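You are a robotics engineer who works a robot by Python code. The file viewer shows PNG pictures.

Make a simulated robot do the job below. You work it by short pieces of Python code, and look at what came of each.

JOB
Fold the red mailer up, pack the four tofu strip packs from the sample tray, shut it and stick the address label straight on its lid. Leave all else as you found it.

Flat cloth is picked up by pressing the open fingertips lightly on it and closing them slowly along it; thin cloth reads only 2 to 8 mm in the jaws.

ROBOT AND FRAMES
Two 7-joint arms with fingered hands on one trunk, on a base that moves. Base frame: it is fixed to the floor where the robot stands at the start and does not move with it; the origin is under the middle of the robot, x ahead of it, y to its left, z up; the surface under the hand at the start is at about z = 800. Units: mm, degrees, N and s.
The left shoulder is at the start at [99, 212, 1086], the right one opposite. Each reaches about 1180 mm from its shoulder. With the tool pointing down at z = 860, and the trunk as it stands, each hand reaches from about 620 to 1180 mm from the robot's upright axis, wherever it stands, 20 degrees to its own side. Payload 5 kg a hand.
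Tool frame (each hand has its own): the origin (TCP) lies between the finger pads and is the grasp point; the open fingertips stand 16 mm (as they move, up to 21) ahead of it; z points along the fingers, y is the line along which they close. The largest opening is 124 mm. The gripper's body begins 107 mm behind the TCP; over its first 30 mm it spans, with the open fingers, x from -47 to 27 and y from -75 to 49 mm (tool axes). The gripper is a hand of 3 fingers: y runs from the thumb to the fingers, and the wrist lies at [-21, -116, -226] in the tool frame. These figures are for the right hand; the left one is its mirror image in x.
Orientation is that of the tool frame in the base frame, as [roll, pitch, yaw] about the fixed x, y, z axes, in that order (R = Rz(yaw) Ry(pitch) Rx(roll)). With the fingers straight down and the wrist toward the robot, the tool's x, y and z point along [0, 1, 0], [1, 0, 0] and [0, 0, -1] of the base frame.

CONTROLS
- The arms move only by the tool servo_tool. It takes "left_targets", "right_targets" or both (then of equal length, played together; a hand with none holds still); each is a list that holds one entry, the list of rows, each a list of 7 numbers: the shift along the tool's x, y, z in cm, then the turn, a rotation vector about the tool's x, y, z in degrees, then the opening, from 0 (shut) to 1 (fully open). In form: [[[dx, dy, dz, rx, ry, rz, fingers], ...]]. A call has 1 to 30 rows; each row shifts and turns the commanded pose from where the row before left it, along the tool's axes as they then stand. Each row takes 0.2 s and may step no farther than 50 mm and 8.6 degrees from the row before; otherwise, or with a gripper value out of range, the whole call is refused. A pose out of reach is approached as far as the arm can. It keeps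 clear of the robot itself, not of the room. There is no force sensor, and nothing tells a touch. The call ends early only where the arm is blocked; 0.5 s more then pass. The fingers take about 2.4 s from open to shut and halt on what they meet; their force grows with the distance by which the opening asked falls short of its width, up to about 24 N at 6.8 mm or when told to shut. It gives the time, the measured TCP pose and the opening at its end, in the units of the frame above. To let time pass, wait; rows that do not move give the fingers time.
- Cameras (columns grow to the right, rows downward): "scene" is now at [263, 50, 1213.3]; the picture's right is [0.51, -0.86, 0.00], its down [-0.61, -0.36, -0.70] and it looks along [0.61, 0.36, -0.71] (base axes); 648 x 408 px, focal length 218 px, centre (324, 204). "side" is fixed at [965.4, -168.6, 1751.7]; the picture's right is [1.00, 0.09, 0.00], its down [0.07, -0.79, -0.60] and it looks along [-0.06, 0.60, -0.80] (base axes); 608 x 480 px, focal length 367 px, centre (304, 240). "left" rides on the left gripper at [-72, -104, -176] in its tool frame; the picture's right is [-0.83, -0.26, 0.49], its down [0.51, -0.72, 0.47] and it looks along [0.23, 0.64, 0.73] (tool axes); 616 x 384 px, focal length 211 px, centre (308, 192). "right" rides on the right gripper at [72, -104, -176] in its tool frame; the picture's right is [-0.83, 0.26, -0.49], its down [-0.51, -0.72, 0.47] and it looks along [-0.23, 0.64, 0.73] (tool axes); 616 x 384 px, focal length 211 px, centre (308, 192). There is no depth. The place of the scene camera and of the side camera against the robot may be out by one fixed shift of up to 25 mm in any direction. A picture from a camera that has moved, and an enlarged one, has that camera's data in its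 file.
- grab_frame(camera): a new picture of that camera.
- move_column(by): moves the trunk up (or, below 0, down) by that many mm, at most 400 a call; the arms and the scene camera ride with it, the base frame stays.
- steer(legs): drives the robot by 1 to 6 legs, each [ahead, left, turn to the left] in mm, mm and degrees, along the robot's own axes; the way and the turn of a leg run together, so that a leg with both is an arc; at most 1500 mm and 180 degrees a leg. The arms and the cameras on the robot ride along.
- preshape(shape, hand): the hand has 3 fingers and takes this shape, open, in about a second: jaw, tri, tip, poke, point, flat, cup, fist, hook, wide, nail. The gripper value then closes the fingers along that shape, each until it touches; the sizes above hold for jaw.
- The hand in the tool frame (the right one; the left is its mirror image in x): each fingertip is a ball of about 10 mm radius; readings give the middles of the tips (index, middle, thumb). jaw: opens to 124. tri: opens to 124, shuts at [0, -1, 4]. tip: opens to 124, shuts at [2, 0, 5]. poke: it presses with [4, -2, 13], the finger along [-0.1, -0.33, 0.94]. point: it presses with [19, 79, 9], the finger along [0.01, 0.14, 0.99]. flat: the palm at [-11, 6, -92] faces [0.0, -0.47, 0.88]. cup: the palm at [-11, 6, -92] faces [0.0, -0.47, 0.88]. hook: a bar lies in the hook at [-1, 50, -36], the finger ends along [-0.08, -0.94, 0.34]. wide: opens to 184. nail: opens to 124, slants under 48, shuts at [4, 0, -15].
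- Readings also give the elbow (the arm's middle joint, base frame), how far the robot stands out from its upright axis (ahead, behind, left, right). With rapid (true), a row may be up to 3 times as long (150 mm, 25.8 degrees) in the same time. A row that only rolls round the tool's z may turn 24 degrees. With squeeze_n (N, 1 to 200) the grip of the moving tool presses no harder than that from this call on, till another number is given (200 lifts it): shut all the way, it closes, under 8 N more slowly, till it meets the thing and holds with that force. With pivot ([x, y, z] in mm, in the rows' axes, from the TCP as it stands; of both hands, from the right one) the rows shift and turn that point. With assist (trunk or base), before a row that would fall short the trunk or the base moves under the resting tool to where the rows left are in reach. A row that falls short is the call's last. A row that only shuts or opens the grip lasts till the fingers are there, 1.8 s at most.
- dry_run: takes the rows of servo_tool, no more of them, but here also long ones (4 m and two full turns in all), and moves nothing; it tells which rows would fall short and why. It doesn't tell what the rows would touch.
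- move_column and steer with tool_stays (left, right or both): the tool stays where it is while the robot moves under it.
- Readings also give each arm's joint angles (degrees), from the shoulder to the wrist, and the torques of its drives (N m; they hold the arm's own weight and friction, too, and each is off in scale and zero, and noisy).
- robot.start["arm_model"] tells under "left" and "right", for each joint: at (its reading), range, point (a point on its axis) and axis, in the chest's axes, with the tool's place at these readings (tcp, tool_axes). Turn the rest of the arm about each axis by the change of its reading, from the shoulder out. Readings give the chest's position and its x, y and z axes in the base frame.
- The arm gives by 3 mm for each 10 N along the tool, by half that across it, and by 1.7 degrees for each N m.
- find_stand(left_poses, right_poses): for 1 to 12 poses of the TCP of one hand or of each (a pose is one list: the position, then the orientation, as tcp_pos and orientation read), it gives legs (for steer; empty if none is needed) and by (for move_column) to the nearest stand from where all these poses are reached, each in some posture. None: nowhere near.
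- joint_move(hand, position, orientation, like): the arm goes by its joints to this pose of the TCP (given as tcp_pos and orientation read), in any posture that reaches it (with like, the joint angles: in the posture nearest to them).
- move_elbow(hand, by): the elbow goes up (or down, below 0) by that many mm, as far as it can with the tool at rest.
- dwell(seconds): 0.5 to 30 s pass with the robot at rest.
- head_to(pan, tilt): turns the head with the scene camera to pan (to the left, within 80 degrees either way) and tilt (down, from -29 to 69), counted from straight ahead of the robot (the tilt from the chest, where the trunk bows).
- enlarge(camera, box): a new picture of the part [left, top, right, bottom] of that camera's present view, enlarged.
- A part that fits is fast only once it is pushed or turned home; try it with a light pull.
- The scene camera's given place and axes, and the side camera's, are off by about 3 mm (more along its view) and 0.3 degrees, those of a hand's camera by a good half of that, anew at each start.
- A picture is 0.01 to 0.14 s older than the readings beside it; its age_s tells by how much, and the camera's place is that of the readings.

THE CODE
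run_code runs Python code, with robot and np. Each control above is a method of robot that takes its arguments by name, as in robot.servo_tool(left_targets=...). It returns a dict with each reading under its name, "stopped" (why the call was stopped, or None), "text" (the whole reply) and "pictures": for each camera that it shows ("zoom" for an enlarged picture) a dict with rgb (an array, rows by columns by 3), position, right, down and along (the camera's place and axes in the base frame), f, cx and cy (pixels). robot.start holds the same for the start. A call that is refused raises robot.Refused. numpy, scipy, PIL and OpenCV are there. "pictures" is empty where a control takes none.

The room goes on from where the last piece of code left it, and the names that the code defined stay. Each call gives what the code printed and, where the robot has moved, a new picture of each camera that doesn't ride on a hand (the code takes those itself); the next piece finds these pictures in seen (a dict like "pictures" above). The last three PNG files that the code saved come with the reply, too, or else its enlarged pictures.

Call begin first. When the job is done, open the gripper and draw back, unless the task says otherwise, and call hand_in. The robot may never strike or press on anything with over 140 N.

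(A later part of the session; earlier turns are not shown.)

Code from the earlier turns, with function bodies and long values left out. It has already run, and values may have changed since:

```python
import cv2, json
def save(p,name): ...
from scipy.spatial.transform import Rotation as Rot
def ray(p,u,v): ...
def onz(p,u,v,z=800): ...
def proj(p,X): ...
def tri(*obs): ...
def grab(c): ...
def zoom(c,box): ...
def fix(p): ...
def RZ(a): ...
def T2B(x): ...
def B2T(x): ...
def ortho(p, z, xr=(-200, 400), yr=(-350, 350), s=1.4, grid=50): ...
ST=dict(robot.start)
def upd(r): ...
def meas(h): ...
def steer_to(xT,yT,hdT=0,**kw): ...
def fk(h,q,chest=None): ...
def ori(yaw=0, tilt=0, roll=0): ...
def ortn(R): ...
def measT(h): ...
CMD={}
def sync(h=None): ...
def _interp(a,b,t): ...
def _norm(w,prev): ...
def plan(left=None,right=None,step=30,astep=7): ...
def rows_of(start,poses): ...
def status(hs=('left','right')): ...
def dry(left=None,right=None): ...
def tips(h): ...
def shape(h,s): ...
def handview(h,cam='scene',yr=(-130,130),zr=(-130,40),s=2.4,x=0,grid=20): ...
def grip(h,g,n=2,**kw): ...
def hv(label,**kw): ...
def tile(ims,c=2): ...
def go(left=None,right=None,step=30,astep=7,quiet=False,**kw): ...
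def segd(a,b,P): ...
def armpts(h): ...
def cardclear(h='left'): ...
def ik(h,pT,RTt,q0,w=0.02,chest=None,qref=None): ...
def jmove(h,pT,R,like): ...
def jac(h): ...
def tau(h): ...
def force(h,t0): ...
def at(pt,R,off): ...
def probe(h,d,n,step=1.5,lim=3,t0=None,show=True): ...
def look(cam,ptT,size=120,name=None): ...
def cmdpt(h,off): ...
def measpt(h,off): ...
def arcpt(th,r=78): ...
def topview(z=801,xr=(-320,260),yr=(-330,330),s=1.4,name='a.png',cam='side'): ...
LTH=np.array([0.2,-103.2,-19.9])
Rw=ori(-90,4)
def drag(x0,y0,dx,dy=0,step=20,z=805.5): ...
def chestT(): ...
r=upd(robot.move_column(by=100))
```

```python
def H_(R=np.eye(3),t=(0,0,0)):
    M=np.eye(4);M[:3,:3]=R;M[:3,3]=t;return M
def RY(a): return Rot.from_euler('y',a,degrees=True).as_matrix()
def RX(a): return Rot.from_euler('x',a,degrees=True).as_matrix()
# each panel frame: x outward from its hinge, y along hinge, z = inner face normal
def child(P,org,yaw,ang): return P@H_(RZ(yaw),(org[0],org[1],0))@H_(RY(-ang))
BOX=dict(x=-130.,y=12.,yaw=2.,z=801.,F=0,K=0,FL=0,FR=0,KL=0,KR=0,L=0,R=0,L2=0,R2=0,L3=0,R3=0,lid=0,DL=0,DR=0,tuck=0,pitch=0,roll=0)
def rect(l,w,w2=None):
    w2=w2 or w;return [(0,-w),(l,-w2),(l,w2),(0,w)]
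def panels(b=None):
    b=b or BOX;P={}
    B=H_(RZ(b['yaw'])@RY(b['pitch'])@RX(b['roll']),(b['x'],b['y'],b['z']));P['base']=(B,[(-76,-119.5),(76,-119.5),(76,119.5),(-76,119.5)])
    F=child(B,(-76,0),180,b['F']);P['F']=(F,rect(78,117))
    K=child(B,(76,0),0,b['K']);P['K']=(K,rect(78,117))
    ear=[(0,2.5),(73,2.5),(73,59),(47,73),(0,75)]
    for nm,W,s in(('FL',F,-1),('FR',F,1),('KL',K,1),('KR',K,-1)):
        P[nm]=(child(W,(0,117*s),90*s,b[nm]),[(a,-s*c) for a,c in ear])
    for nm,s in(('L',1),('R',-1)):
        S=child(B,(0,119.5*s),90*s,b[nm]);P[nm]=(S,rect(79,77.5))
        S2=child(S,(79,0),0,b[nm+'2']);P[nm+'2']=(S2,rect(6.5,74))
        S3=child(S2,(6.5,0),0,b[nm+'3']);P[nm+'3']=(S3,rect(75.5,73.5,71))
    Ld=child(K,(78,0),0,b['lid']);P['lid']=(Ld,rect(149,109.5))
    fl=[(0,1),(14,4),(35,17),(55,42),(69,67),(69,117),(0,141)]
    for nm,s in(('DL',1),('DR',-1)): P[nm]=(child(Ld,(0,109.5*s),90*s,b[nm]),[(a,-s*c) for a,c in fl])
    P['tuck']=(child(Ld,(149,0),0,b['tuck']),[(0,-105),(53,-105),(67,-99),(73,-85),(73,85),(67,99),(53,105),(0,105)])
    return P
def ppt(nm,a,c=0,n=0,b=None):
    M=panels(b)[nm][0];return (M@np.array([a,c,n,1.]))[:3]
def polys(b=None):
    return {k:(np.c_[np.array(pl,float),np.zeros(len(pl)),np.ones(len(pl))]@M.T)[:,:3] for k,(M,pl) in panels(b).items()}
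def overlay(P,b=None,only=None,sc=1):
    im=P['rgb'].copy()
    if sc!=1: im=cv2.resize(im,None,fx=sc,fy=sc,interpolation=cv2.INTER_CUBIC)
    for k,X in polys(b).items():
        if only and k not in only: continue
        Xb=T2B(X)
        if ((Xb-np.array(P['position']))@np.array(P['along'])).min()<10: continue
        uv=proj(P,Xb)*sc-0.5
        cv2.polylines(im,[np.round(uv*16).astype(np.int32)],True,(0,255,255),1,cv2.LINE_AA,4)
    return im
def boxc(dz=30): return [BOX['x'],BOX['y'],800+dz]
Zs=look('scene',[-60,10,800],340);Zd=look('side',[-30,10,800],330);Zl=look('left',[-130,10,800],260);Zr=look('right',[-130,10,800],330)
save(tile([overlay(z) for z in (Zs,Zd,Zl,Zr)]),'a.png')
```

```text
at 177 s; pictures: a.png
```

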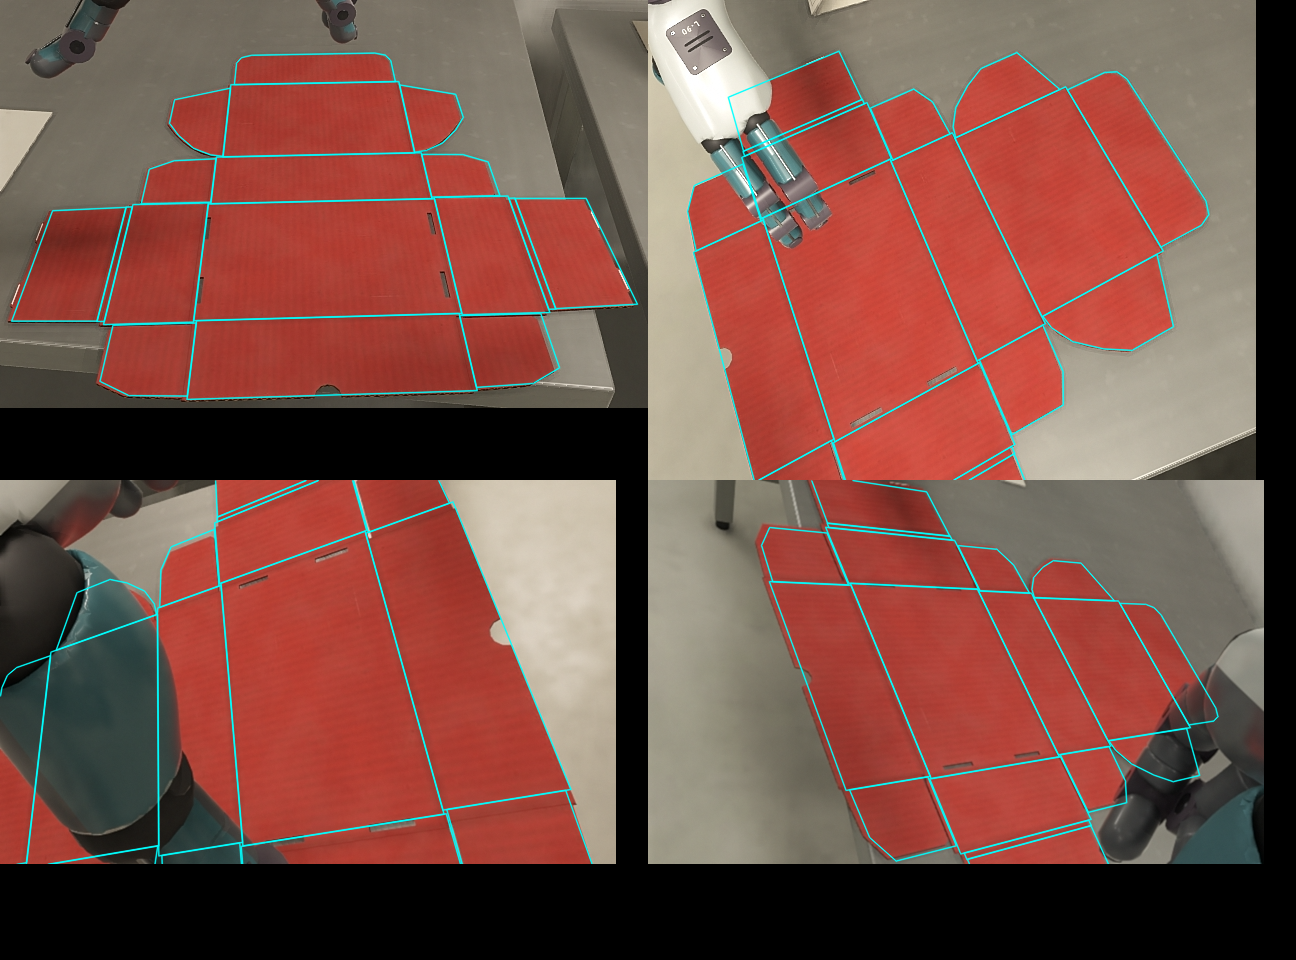

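```python
shape('left','flat');shape('right','jaw')
go(left=[([-330,260,1000],ori(-55,0))],right=[([-200,-150,980],ori(80))],quiet=True)
print(ST['left_fingertips'])
LFT=np.array(ST['left_fingertips'][1])
def wallpt(nm,ang,r,c,n):
    b=dict(BOX);b[nm]=ang;return ppt(nm,r,c,n,b)
Rf=ori(-55,10)
print(wallpt('F',0,66,-70,-30),wallpt('F',130,62,-70,-12))
dry(left=[(at(wallpt('F',0,120,-70,40),Rf,LFT),Rf),(at(wallpt('F',0,110,-70,-30),Rf,LFT),Rf),(at(wallpt('F',0,66,-70,-30),Rf,LFT),Rf),(at(wallpt('F',60,64,-70,-12),Rf,LFT),Rf),(at(wallpt('F',130,62,-70,-12),Rf,LFT),Rf)],
    right=[([-115,-15,900],ori(92)),([-115,-15,818],ori(92)),(None,),(None,),(None,)])
```

```text
[[-15.7, 118.4, -30.2], [15.5, 131.6, -24.1], [-51.9, 69.6, -58.0]]
[-274.4   77.   771. ] [-177.8   80.4  856.2]
every row is in reach
left fingertips at the last pose, as now bent (base frame): [[693.0, 81.0, 861.0], [719.0, 103.0, 858.0], [630.0, 71.0, 880.0]]
right fingertips at the last pose, as now bent (base frame): [[775.0, 109.0, 815.0], [795.0, 121.0, 814.0], [857.0, -9.0, 818.0]]
at 182 s; pictures: scene, side
```

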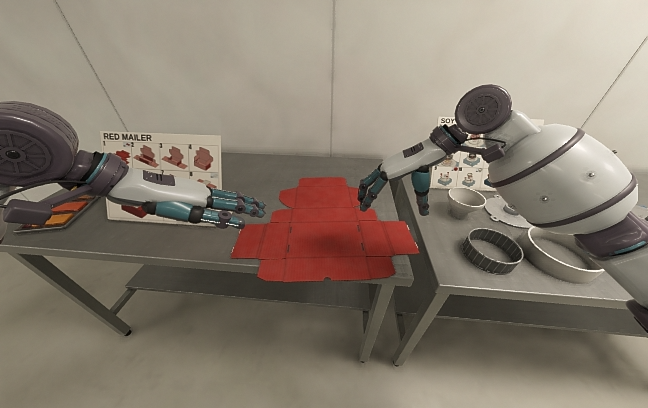

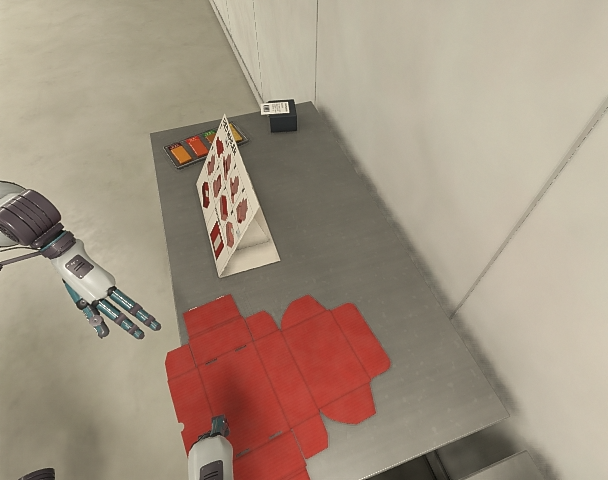

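```python
go(right=[([-115,-15,900],ori(92)),([-115,-15,826],ori(92))],step=25)
tr0=tau('right');probe('right',[0,0,-1],12,3,16,tr0)
go(left=[(at(wallpt('F',0,125,-70,40),Rf,LFT),Rf),(at(wallpt('F',0,115,-70,-30),Rf,LFT),Rf),(at(wallpt('F',0,66,-70,-28),Rf,LFT),Rf)],step=20)
tl0=tau('left')
for a in (0,15,30,45):
    go(left=[(at(wallpt('F',a,65,-70,-13),Rf,LFT),Rf)],step=8,quiet=True);print(a,force('left',tl0),tips('left')[1])
BOX['F']=45
def views(c=None,size=200,cams=('scene','side','right','left'),ov=True,name='a.png',only=None):
    c=boxc() if c is None else c;global VW
    VW={k:look(k,c,size) for k in cams}
    save(tile([(overlay(VW[k],only=only) if ov else VW[k]['rgb']) for k in cams]),name)
views([-200,10,830],200)
```

```text
right tcp [-114.4  -14.3  827.3] err [0.6 0.7 1.3] rot err [-0.2  0.1 -0.1] w 119.9 q [ 85  26 -48  85  82 -83 -48]
cmd [-115.  -15.  823.] meas [-115.1  -15.4  823.7] F [-0.1  0.4 -0.7]
cmd [-115.  -15.  820.] meas [-116.4  -15.5  820.7] F [ 0.2  0.2 -0.5]
cmd [-115.  -15.  817.] meas [-114.9  -15.2  818.6] F [-0.   0.2 -1.8]
cmd [-115.  -15.  814.] meas [-113.8  -15.8  817.8] F [-0.2  0.5 -6.1]
cmd [-115.  -15.  811.] meas [-115.2  -15.4  818. ] F [ -0.3   0.7 -10.4]
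cmd [-115.  -15.  808.] meas [-115.5  -14.9  817.5] F [ -0.8   1.  -13.2]
cmd [-115.  -15.  805.] meas [-114.9  -15.2  815.6] F [ -0.9   2.8 -20.9]
left tcp [-360.4  170.3  728.1] err [-1.4 -0.5  1.7] rot err [ 0.  -0.4 -0.5] w 119.2 q [ 41  62 -35 129  59 -44  -7]
0 [ 1.2 -0.8  0. ] [-276.7   76.7  786.6]
15 [ 1.8 -1.2  0.5] [-275.7   75.9  803.3]
30 [ 2.7 -1.3  0.2] [-273.6   75.9  821.5]
45 [ 3.9 -1.5 -0.7] [-266.8   74.8  838.4]
at 200 s; pictures: scene, side, a.png
```

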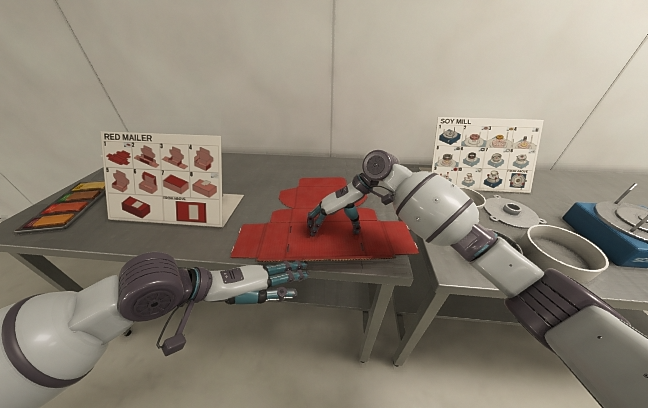

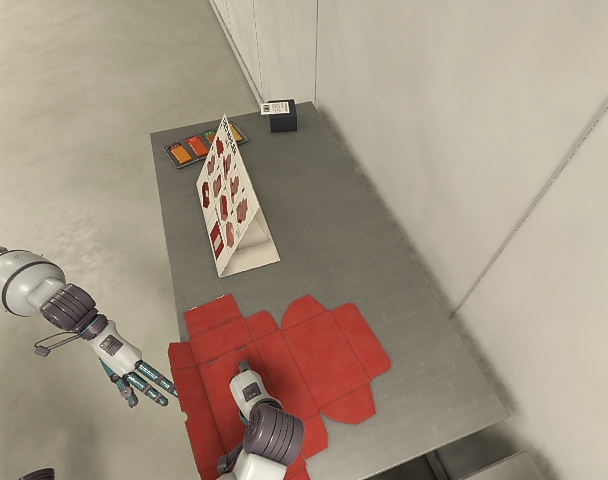

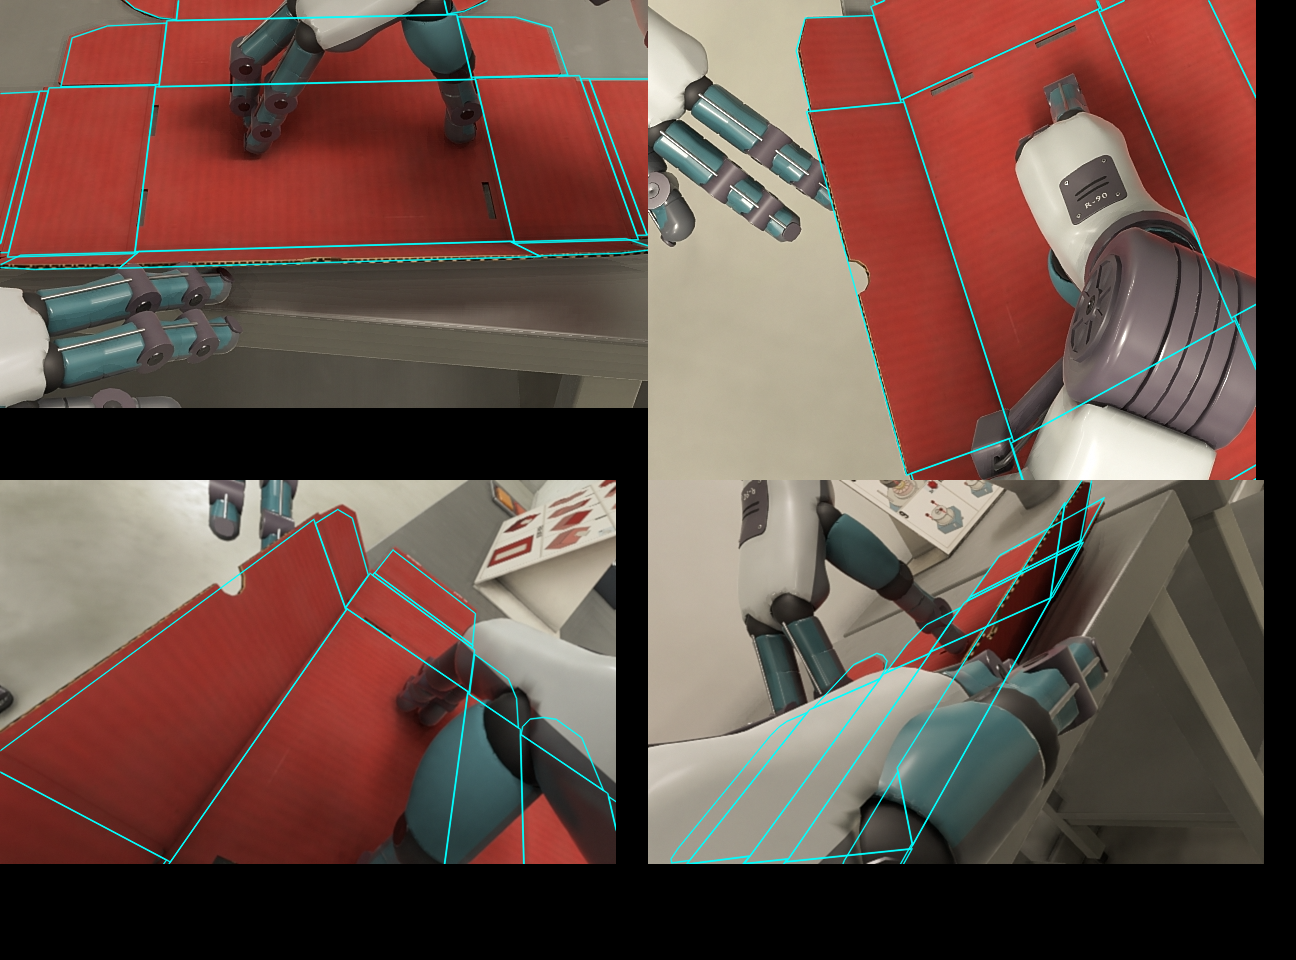

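```python
def edgemap(P,sig=1.5):
    im=P['rgb'].astype(np.float32);im=cv2.GaussianBlur(im,(0,0),sig)
    gx=cv2.Sobel(im,cv2.CV_32F,1,0);gy=cv2.Sobel(im,cv2.CV_32F,0,1)
    red=((P['rgb'][...,0].astype(float)>1.6*P['rgb'][...,1])&(P['rgb'][...,0]>40)).astype(np.uint8)
    near=cv2.dilate(red,np.ones((7,7),np.uint8))
    return gx*near[...,None],gy*near[...,None]
def escore(Ps,EM,b,names):
    s=0;PL=polys(b)
    for P,(gx,gy) in zip(Ps,EM):
        H,W=gx.shape[:2]
        for k in names:
            X=T2B(PL[k])
            if ((X-np.array(P['position']))@np.array(P['along'])).min()<10: continue
            for i in range(len(X)-1):   # skip the hinge edge
                a,c=X[i],X[i+1];n=max(2,int(np.linalg.norm(c-a)/3))
                uv=proj(P,a+np.linspace(0,1,n)[:,None]*(c-a))-0.5;d=uv[-1]-uv[0];nn=np.array([-d[1],d[0]])/(np.linalg.norm(d)+1e-9)
                ok=(uv[:,0]>1)&(uv[:,0]<W-2)&(uv[:,1]>1)&(uv[:,1]<H-2)
                if not ok.any(): continue
                u=np.round(uv[ok]).astype(int)
                g=np.linalg.norm(gx[u[:,1],u[:,0]]*nn[0]+gy[u[:,1],u[:,0]]*nn[1],axis=1)
                s+=np.minimum(g,80).sum()
    return s
def fitang(key,lo,hi,names=None,cams=('scene','side'),d=1.5,setit=True):
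    Ps=[VW[c] for c in cams];EM=[edgemap(P,2) for P in Ps];names=names or [key]
    xs=np.arange(lo,hi+1e-6,d);sc=np.array([escore(Ps,EM,{**BOX,key:x},names) for x in xs])
    x=float(xs[sc.argmax()])
    if setit: BOX[key]=x
    print(key,'=',x,'score ratio',round(sc.max()/np.median(sc),2));return x
for a in (60,75,90):
    go(left=[(at(wallpt('F',a,63,-70,-13),Rf,LFT),Rf)],step=8,quiet=True);print(a,force('left',tl0),tips('left')[1])
views([-200,10,830],200,cams=('scene','side'),name='b.png');fitang('F',40,130,['F','FL','FR'])
go(left=[(at(wallpt('F',a,63,-70,-13),Rf,LFT),Rf) for a in (70,50,30,10)],step=12,quiet=True)
views([-200,10,830],200,cams=('scene','side'));fitang('F',0,130,['F','FL','FR'])
upd(robot.dwell(seconds=5))
views([-200,10,830],200,cams=('scene','side'));fitang('F',0,130,['F','FL','FR'])
views([-200,10,830],200,cams=('scene','side'))
```

```text
60 [ 5.1  0.2 -1.2] [-256.6   73.3  851.5]
75 [ 6.4  0.6 -1.6] [-242.2   74.5  860. ]
90 [5.2 0.1 1. ] [-224.3   76.5  865.4]
F = 88.0 score ratio 3.86
F = 60.0 score ratio 3.47
F = 60.0 score ratio 3.51
at 221 s; pictures: scene, side, b.png, a.png
```

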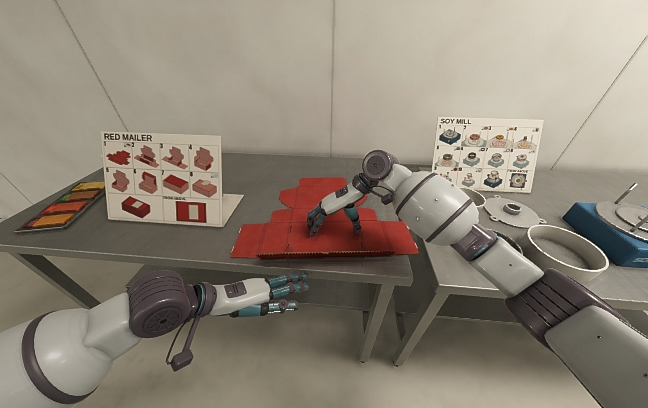

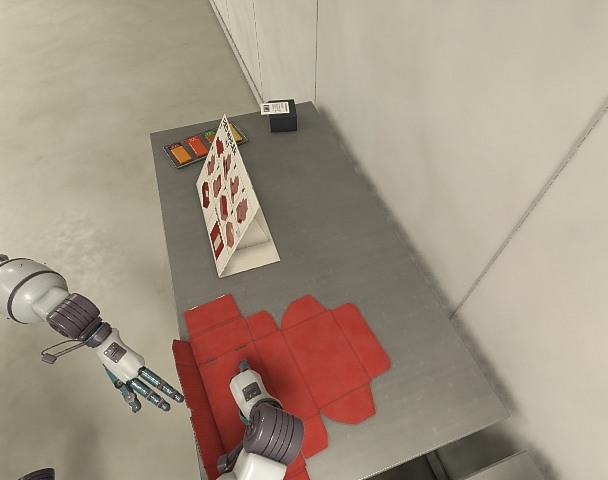

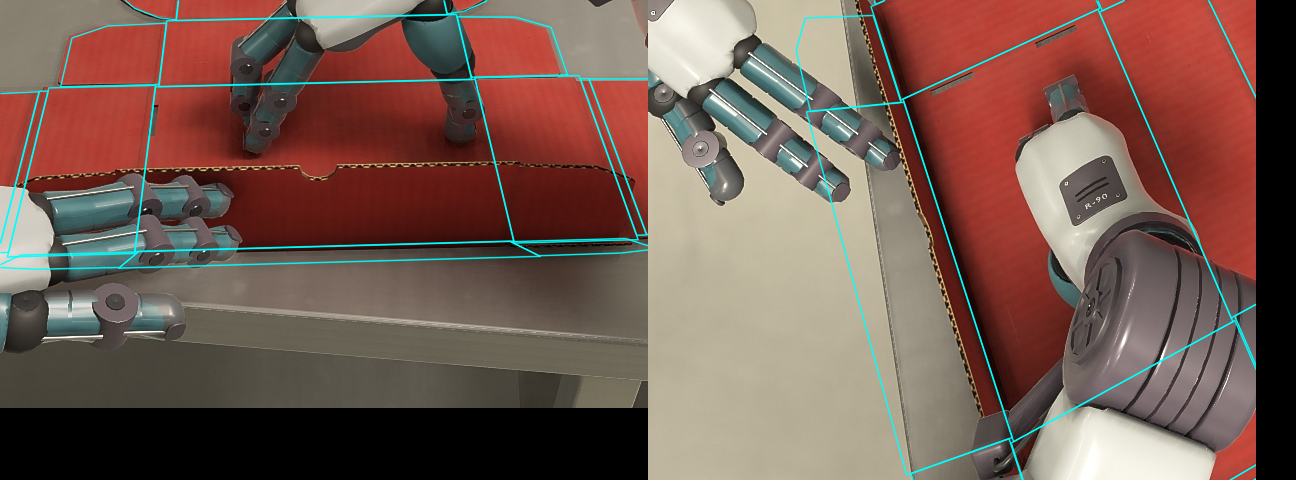

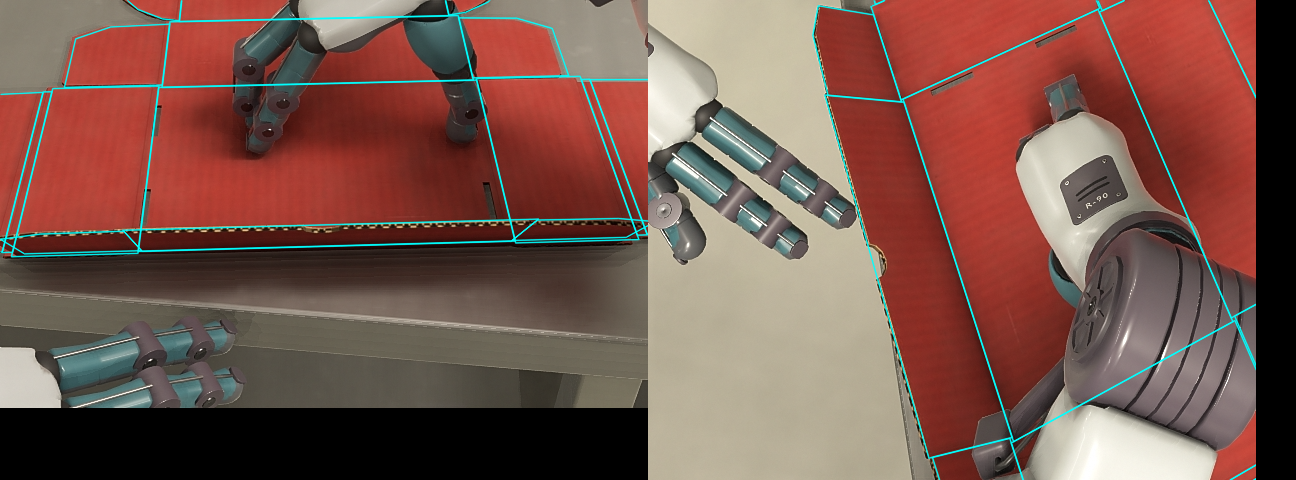

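```python
def fpath(angs,r=63): return [(at(wallpt('F',a,r,-70,-13),Rf,LFT),Rf) for a in angs]
go(left=fpath((40,60,75,90,105,114,121)),step=8,quiet=True);print(force('left',tl0))
views([-200,10,830],200,cams=('scene','side'),name='b.png');fitang('F',80,140,['F','FL','FR'])
go(left=fpath((105,90,70,55)),step=12,quiet=True)
views([-200,10,830],200,cams=('scene','side'));fitang('F',50,130,['F','FL','FR'],d=1)
views([-200,10,830],200,cams=('scene','side'))
```

```text
[5.2 0.6 0.2]
F = 116.0 score ratio 2.06
F = 84.0 score ratio 3.44
at 235 s; pictures: scene, side, b.png, a.png
```

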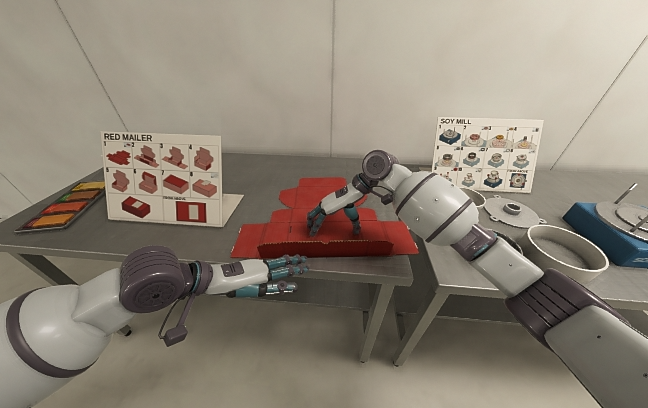

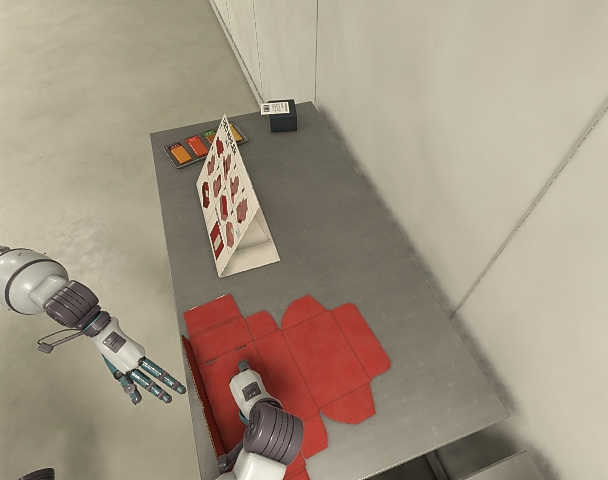

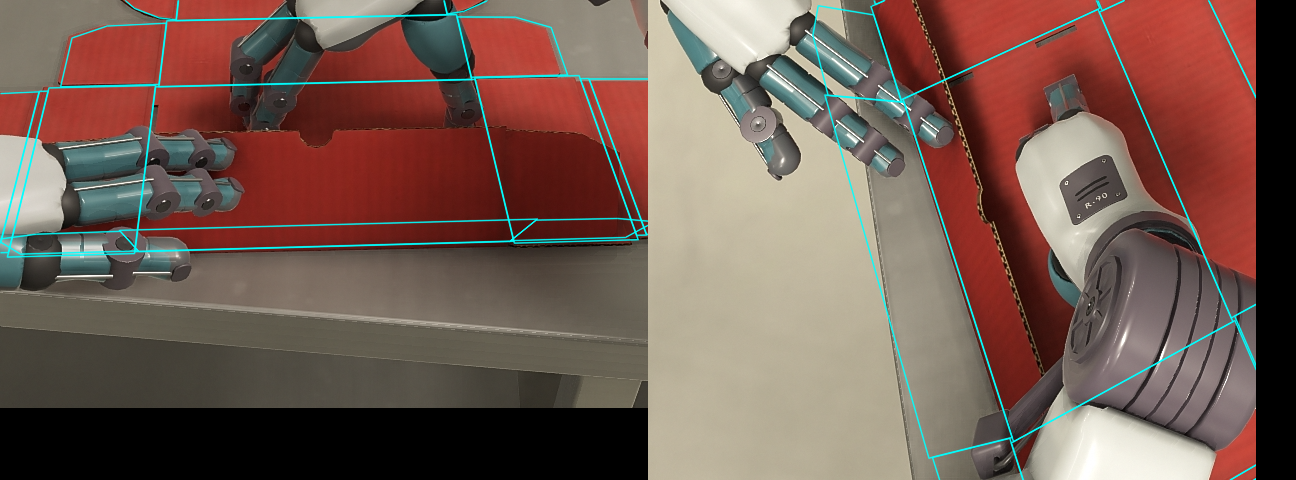

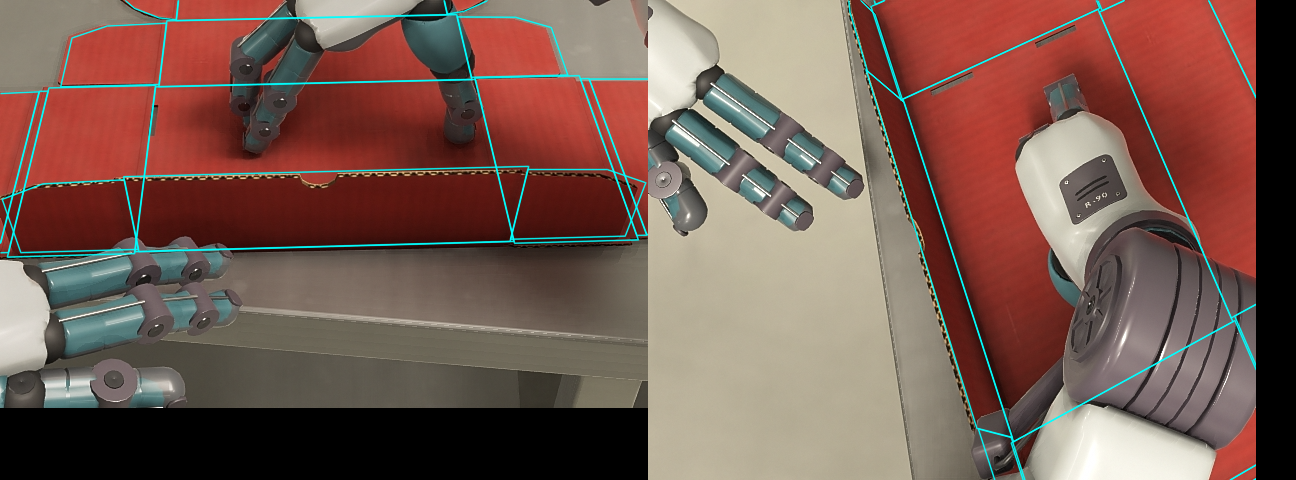

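```python
go(left=fpath((75,90,105,114,121,128)),step=8,quiet=True)
views([-200,10,830],200,cams=('scene','side'),name='b.png');fitang('F',80,140,['F','FL','FR'])
go(left=fpath((110,90,70,55)),step=12,quiet=True)
views([-200,10,830],200,cams=('scene','side'));fitang('F',50,130,['F','FL','FR'],d=1)
views([-200,10,830],200,cams=('scene','side','right'),name='b.png')
import os
os.remove('a.png')
```

```text
F = 122.0 score ratio 2.0
F = 93.0 score ratio 3.11
at 247 s; pictures: scene, side, b.png
```

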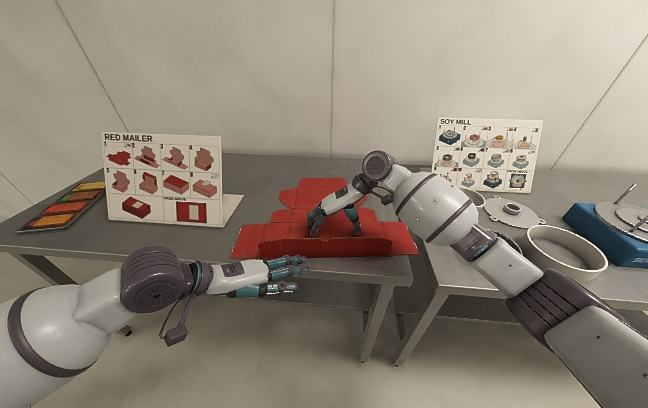

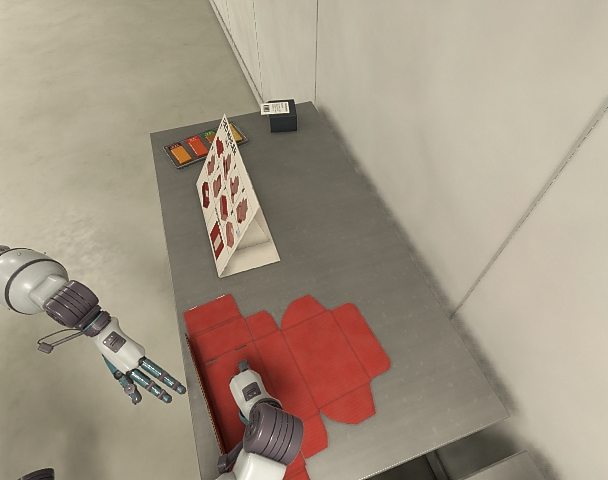

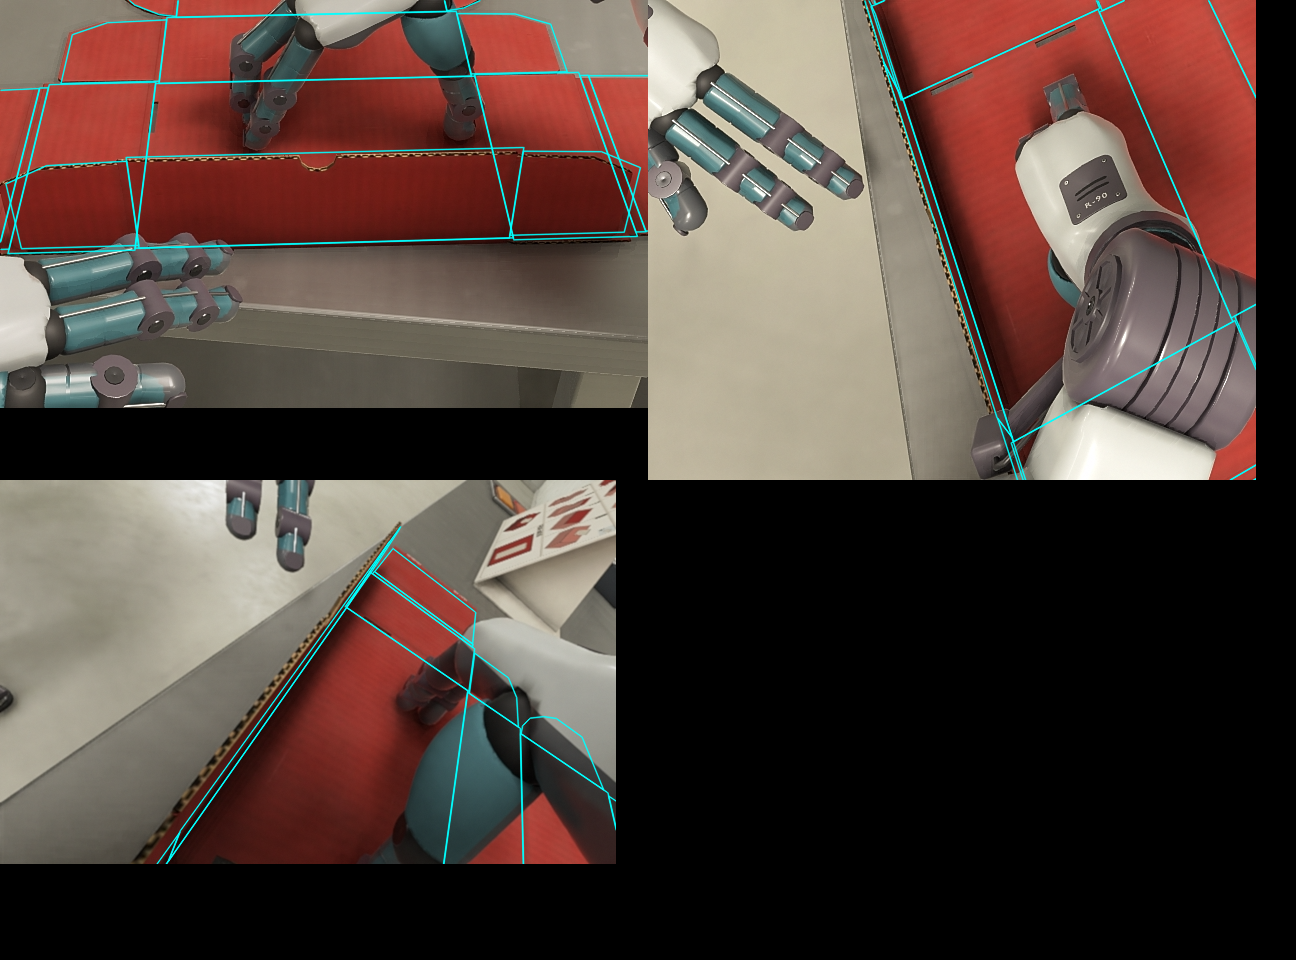

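```python
BOX['F']=89
go(left=[(CMD['left'][0]+[-10,0,130],)],right=[([-115,-15,920],)],quiet=True)
go(right=[([-120,-280,980],ori(90))],quiet=True)
shape('left','jaw');shape('right','flat')
pw=ppt('F',50,-35,-0.8);print(pw)
Rp=ori(2)
dry(left=[(pw+[0,0,100],Rp),(pw,Rp),(pw+[25,0,150],Rp)])
go(left=[(pw+[0,0,100],Rp,0.45)])
go(left=[(pw,Rp)],step=15)
views([-200,10,830],200,cams=('scene','side'))
```

```text
[-208.8   44.3  851. ]
every row is in reach
left fingertips at the last pose, as now bent (base frame): [[797.0, 98.0, 1000.0], [785.0, 119.0, 998.0], [671.0, 30.0, 1001.0]]
left tcp [-208.7   41.   954.1] err [ 0.1 -3.2  3.1] rot err [-0.3  0.1  0.1] w 60.3 q [  86   28  -50  123   34 -110   62]
left tcp [-208.2   42.6  852.8] err [ 0.7 -1.7  1.8] rot err [-0.2 -0.  -0.1] w 56.0 q [ 81  33 -58 121  28 -99  66]
at 260 s; pictures: scene, side, a.png
```

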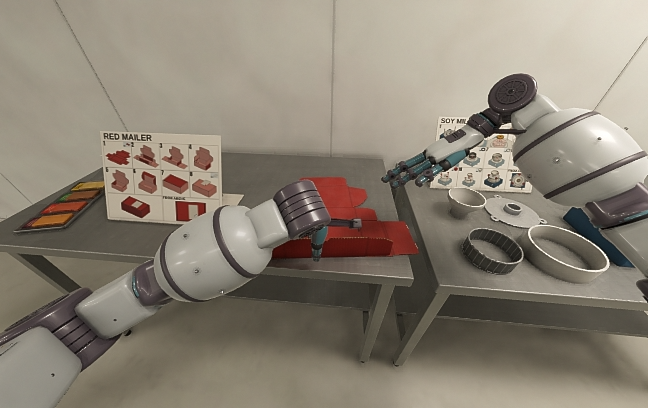

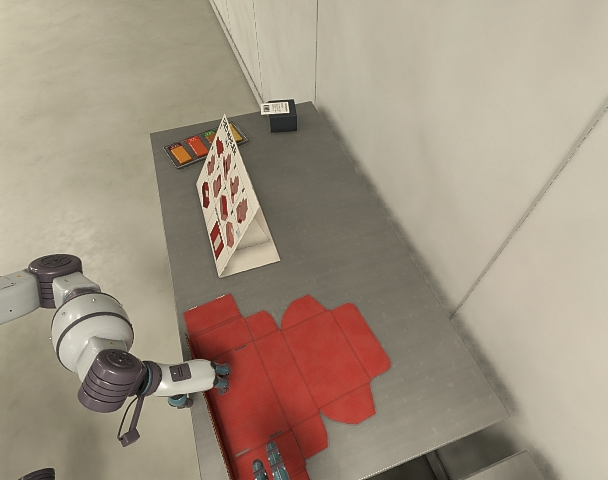

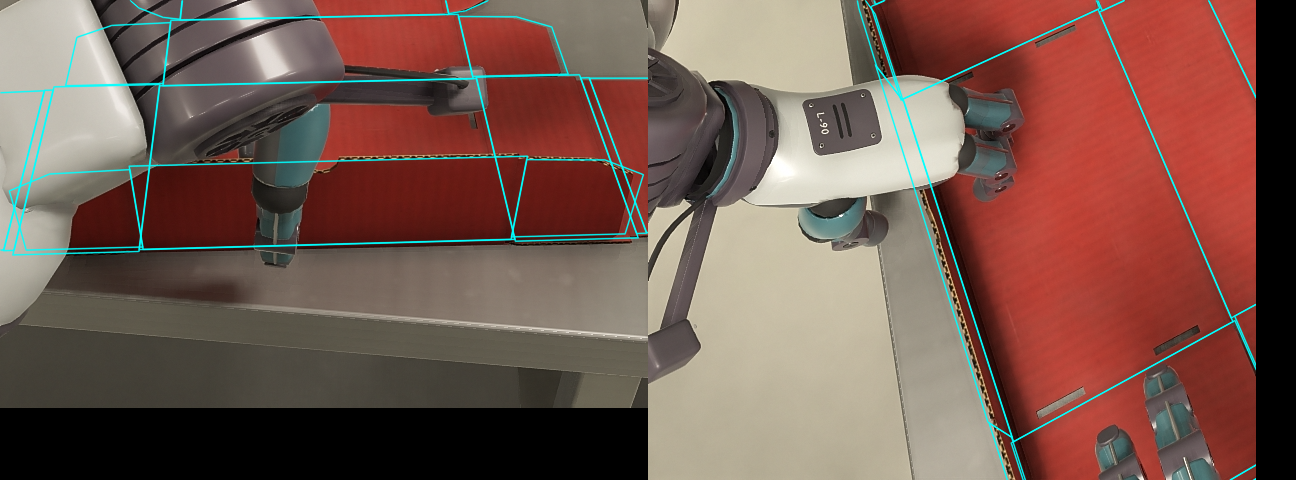

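```python
grip('left',0.0,3);print(ST['left_gripper_width'],ST['left_fingertips'])
go(left=[(pw+[4,0,60],Rp)],step=10)
S=fix(grab('scene'));RR=grab('right');save(RR,'b.png')
for nm,uv in [('bowl L',(448,195)),('bowl R',(486,196)),('bowl foot',(459,216)),('ring L',(463,245)),('ring foot',(490,272)),('soy TL',(438,117)),('soy BL',(430,187))]:
    print(nm,[B2T(onz(S,*uv,z)) for z in (800,850,880)])
views([-50,10,830],300,cams=('scene','side'),ov=False)
```

```text
0.3 [[-11.5, 5.6, 4.6], [14.9, 6.8, 4.1], [-0.3, -11.0, 3.6]]
left tcp [-205.    42.9  912.4] err [-0.2 -1.4  1.4] rot err [-0.2 -0.  -0. ] w 0.3 q [  86   31  -55  122   33 -104   65]
bowl L [array([ 107.8, -486.3,  800. ]), array([  37.8, -437.7,  850. ]), array([  -4.2, -408.4,  880. ])]
bowl R [array([ 101. , -637.3,  800. ]), array([  31.6, -574.1,  850. ]), array([ -10. , -536.1,  880. ])]
bowl foot [array([ -22.5, -467.9,  800. ]), array([ -79.9, -421. ,  850. ]), array([-114.3, -392.8,  880. ])]
ring L [array([-159.8, -413.6,  800. ]), array([-204. , -371.9,  850. ]), array([-230.5, -346.9,  880. ])]
ring foot [array([-257.5, -439.2,  800. ]), array([-292.3, -395. ,  850. ]), array([-313.1, -368.6,  880. ])]
soy TL [array([1166.9, -880.2,  800. ]), array([ 994.9, -793.6,  850. ]), array([ 891.7, -741.6,  880. ])]
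soy BL [array([ 166.7, -435.4,  800. ]), array([  91.1, -391.6,  850. ]), array([  45.7, -365.4,  880. ])]
at 265 s; pictures: scene, side, b.png, a.png
```

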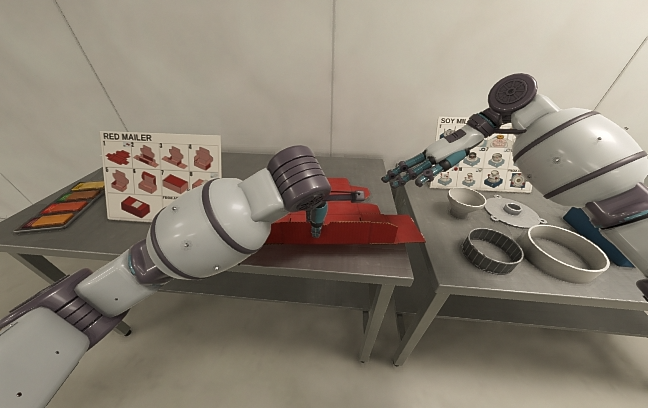

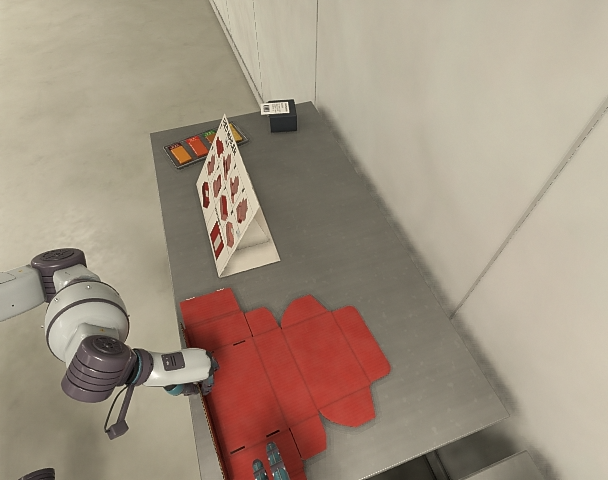

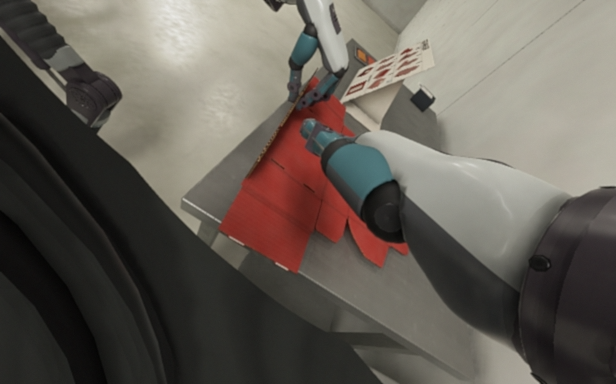

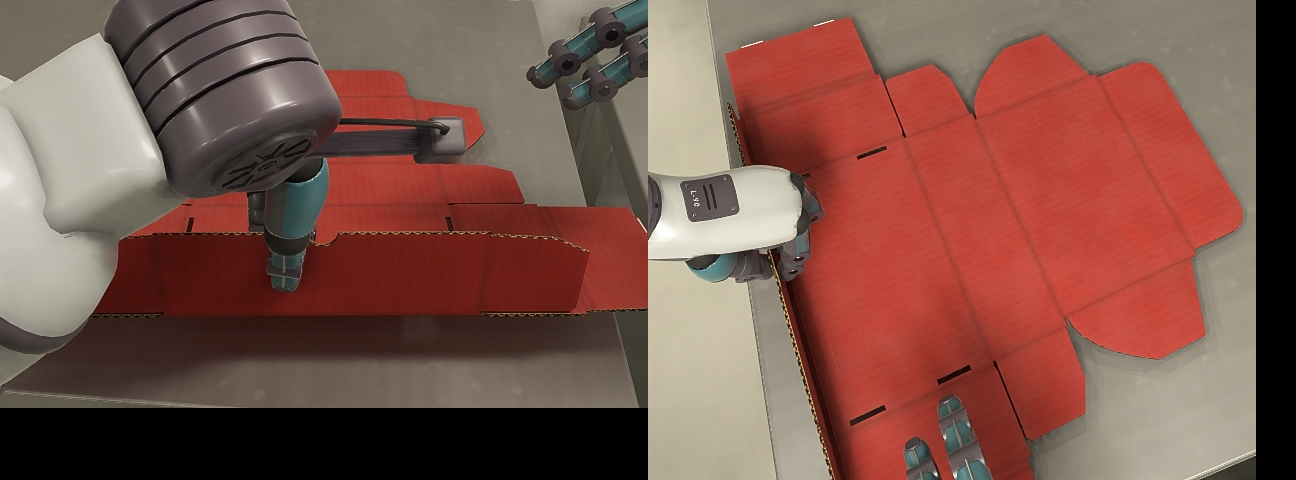

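```python
RFT=np.array(ST['right_fingertips'][1]);print(ST['right_fingertips'])
Rr=ori(85,3)
dry(right=[(at([70,-205,960],Rr,RFT),Rr),(at([70,-205,816],Rr,RFT),Rr),(at([70,-70,816],Rr,RFT),ori(90,10)),(at([-40,-70,980],ori(100,0),RFT),ori(100,0))])
go(right=[(at([70,-205,960],Rr,RFT),Rr)]);print(armpts('right'))
go(right=[(at([70,-205,850],Rr,RFT),Rr)],step=15);print(armpts('right')[3:6],tips('right'))
go(left=[(pw+[22,0,140],Rp)],step=10)
views([20,-120,830],200,cams=('scene','side','right','left'),ov=False)
```

```text
[[15.6, 115.2, -26.2], [-14.8, 131.2, -22.8], [52.0, 68.2, -57.8]]
every row is in reach
right fingertips at the last pose, as now bent (base frame): [[898.0, 10.0, 985.0], [912.0, 42.0, 983.0], [900.0, -48.0, 1017.0]]
right tcp [  43.1 -333.1  934.9] err [-0.9 -0.   4.5] rot err [-0.  -0.1  0. ] w 0.0 q [105  29 -41  38  88 -97 -80]
[[-803.1 -122.8 1181. ]
 [-802.9 -206.5 1181. ]
 [-682.8 -276.7 1145.8]
 [-383.9 -420.1 1086.6]
 [-241.6 -451.6 1091.6]
 [  52.4 -461.2 1152.1]
 [  55.6 -426.  1109.9]]
right tcp [  42.7 -333.3  821.9] err [-1.2 -0.3  1.5] rot err [-0.2 -0.2 -0.1] w 0.0 q [100  27 -42  32  88 -91 -88]
[[-384.9 -403.6 1050.5]
 [-245.1 -440.3 1031.8]
 [  54.3 -461.5 1043. ]] [[  37.2 -218.6  853.6]
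 [  68.9 -205.2  851.1]
 [  -3.5 -263.6  882.8]]
left tcp [-187.9   42.5  992.7] err [-1.1 -1.8  1.7] rot err [-0.3 -0.  -0.1] w 0.3 q [  97   32  -58  120   43 -106   68]
at 271 s; pictures: scene, side, a.png
```

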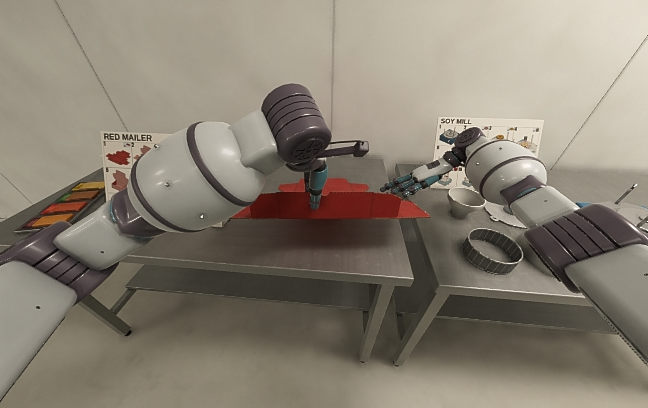

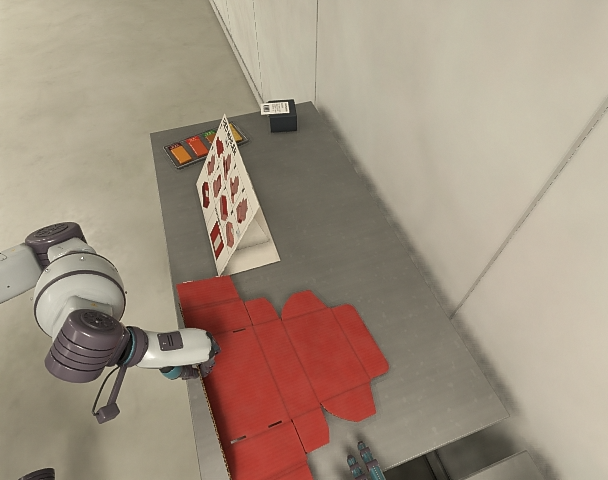

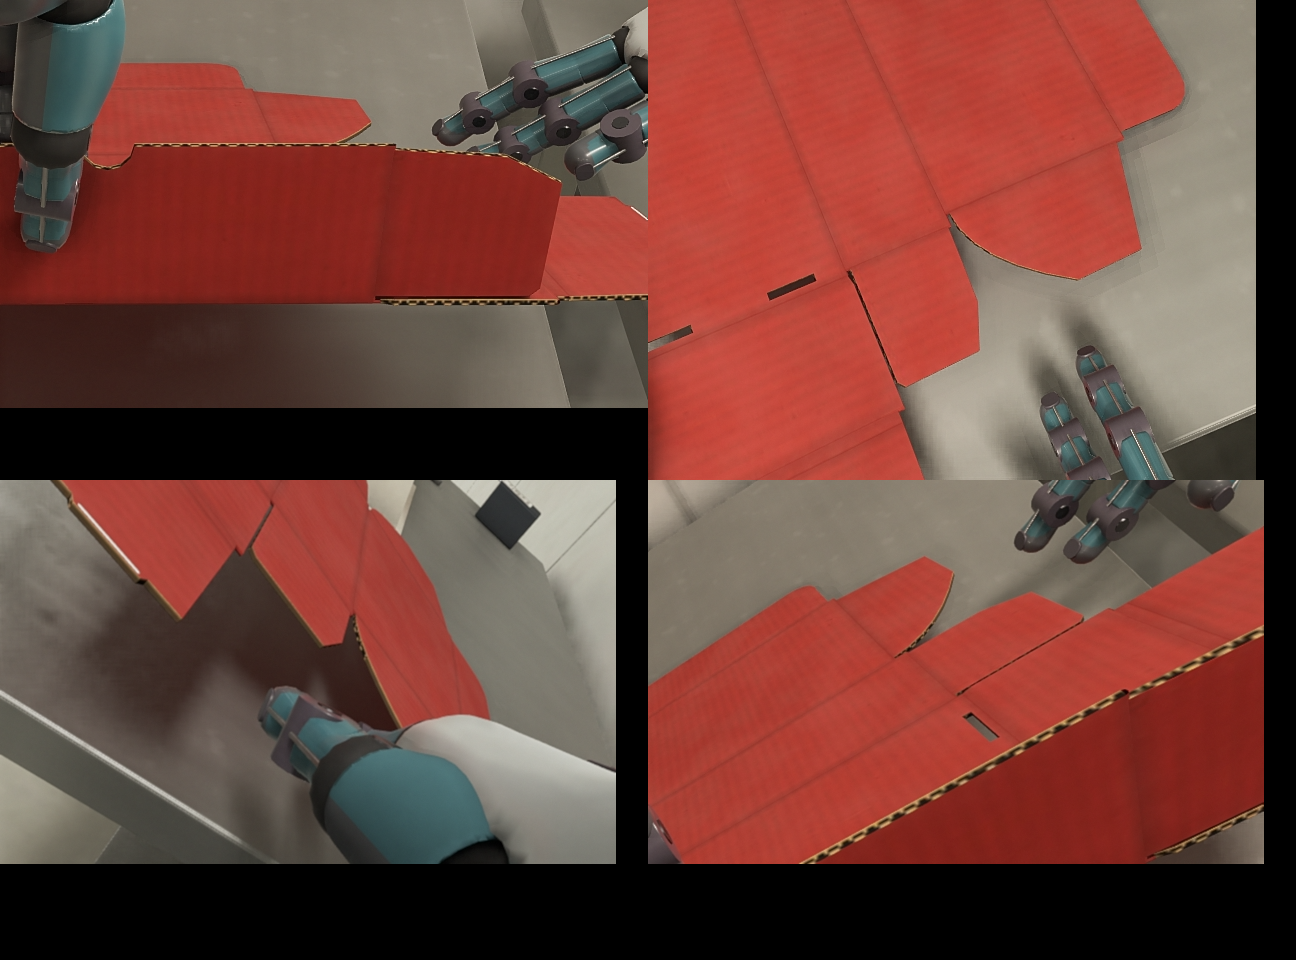

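```python
def triT(**kw):
    X,e=tri(*[(VW[k],*uv) for k,uv in kw.items()]);return B2T(X),e
print('flap67',triT(side=(432,279),left=(305,93),scene=(370,122)))
print('flap117',triT(side=(493,248),left=(277,77),scene=(357,100)))
print('ear tip',triT(side=(331,350),left=(400,116),right=(342,163)))
print('ear low',triT(side=(257,386),left=(436,140)))
print('lid hinge',triT(side=(301,215),left=(246,178),right=(355,135)))
print(armpts('right')[5]-armpts('right')[1], np.linalg.norm(armpts('right')[5]-armpts('right')[1]))
```

```text
flap67 (array([  91.8, -158. ,  843.3]), [2.8, 1.6, 1.5])
flap117 (array([ 140.6, -157.6,  829.4]), [1.8, 1.8, 0.8])
ear tip (array([   9.2, -172.8,  873.9]), [0.2, 9.1, 9.1])
ear low (array([ -39.2, -171.3,  881.1]), [1.4, 1.4])
lid hinge (array([ 28.2, -91.1, 864.2]), [3.4, 3.0, 1.2])
[ 855.1 -255.1 -140.8] 903.4280296079646
at 271 s; pictures: none, as the robot has not moved
```

```python
R1=ori(85,3);R2=ori(86,8);R3=ori(88,14)
go(right=[(at([72,-200,817],R1,RFT),R1),(at([72,-140,816],R2,RFT),R2),(at([72,-78,816],R3,RFT),R3)],step=10);print(tips('right'))
views([20,-120,830],200,cams=('side','right'),ov=False,name='b.png')
go(left=[(pw+[5,0,60],Rp),(pw+[1,0,0],Rp)],step=10)
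views([-20,-60,830],260,cams=('scene','side','right','left'),ov=False)
```

```text
right tcp [  52.  -198.7  765. ] err [-0.9  0.5  2.9] rot err [ 0.   0.1 -0.1] w 0.0 q [ 96  18 -36  26  91 -87 -93]
[[  40.4  -92.8  818.3]
 [  71.4  -77.6  818.8]
 [   2.1 -144.7  837.7]]
left tcp [-207.1   42.3  853.5] err [ 0.8 -2.   2.5] rot err [ 0.1 -0.3 -0.1] w 0.3 q [ 87  35 -65 121  31 -97  71]
at 279 s; pictures: scene, side, b.png, a.png
```

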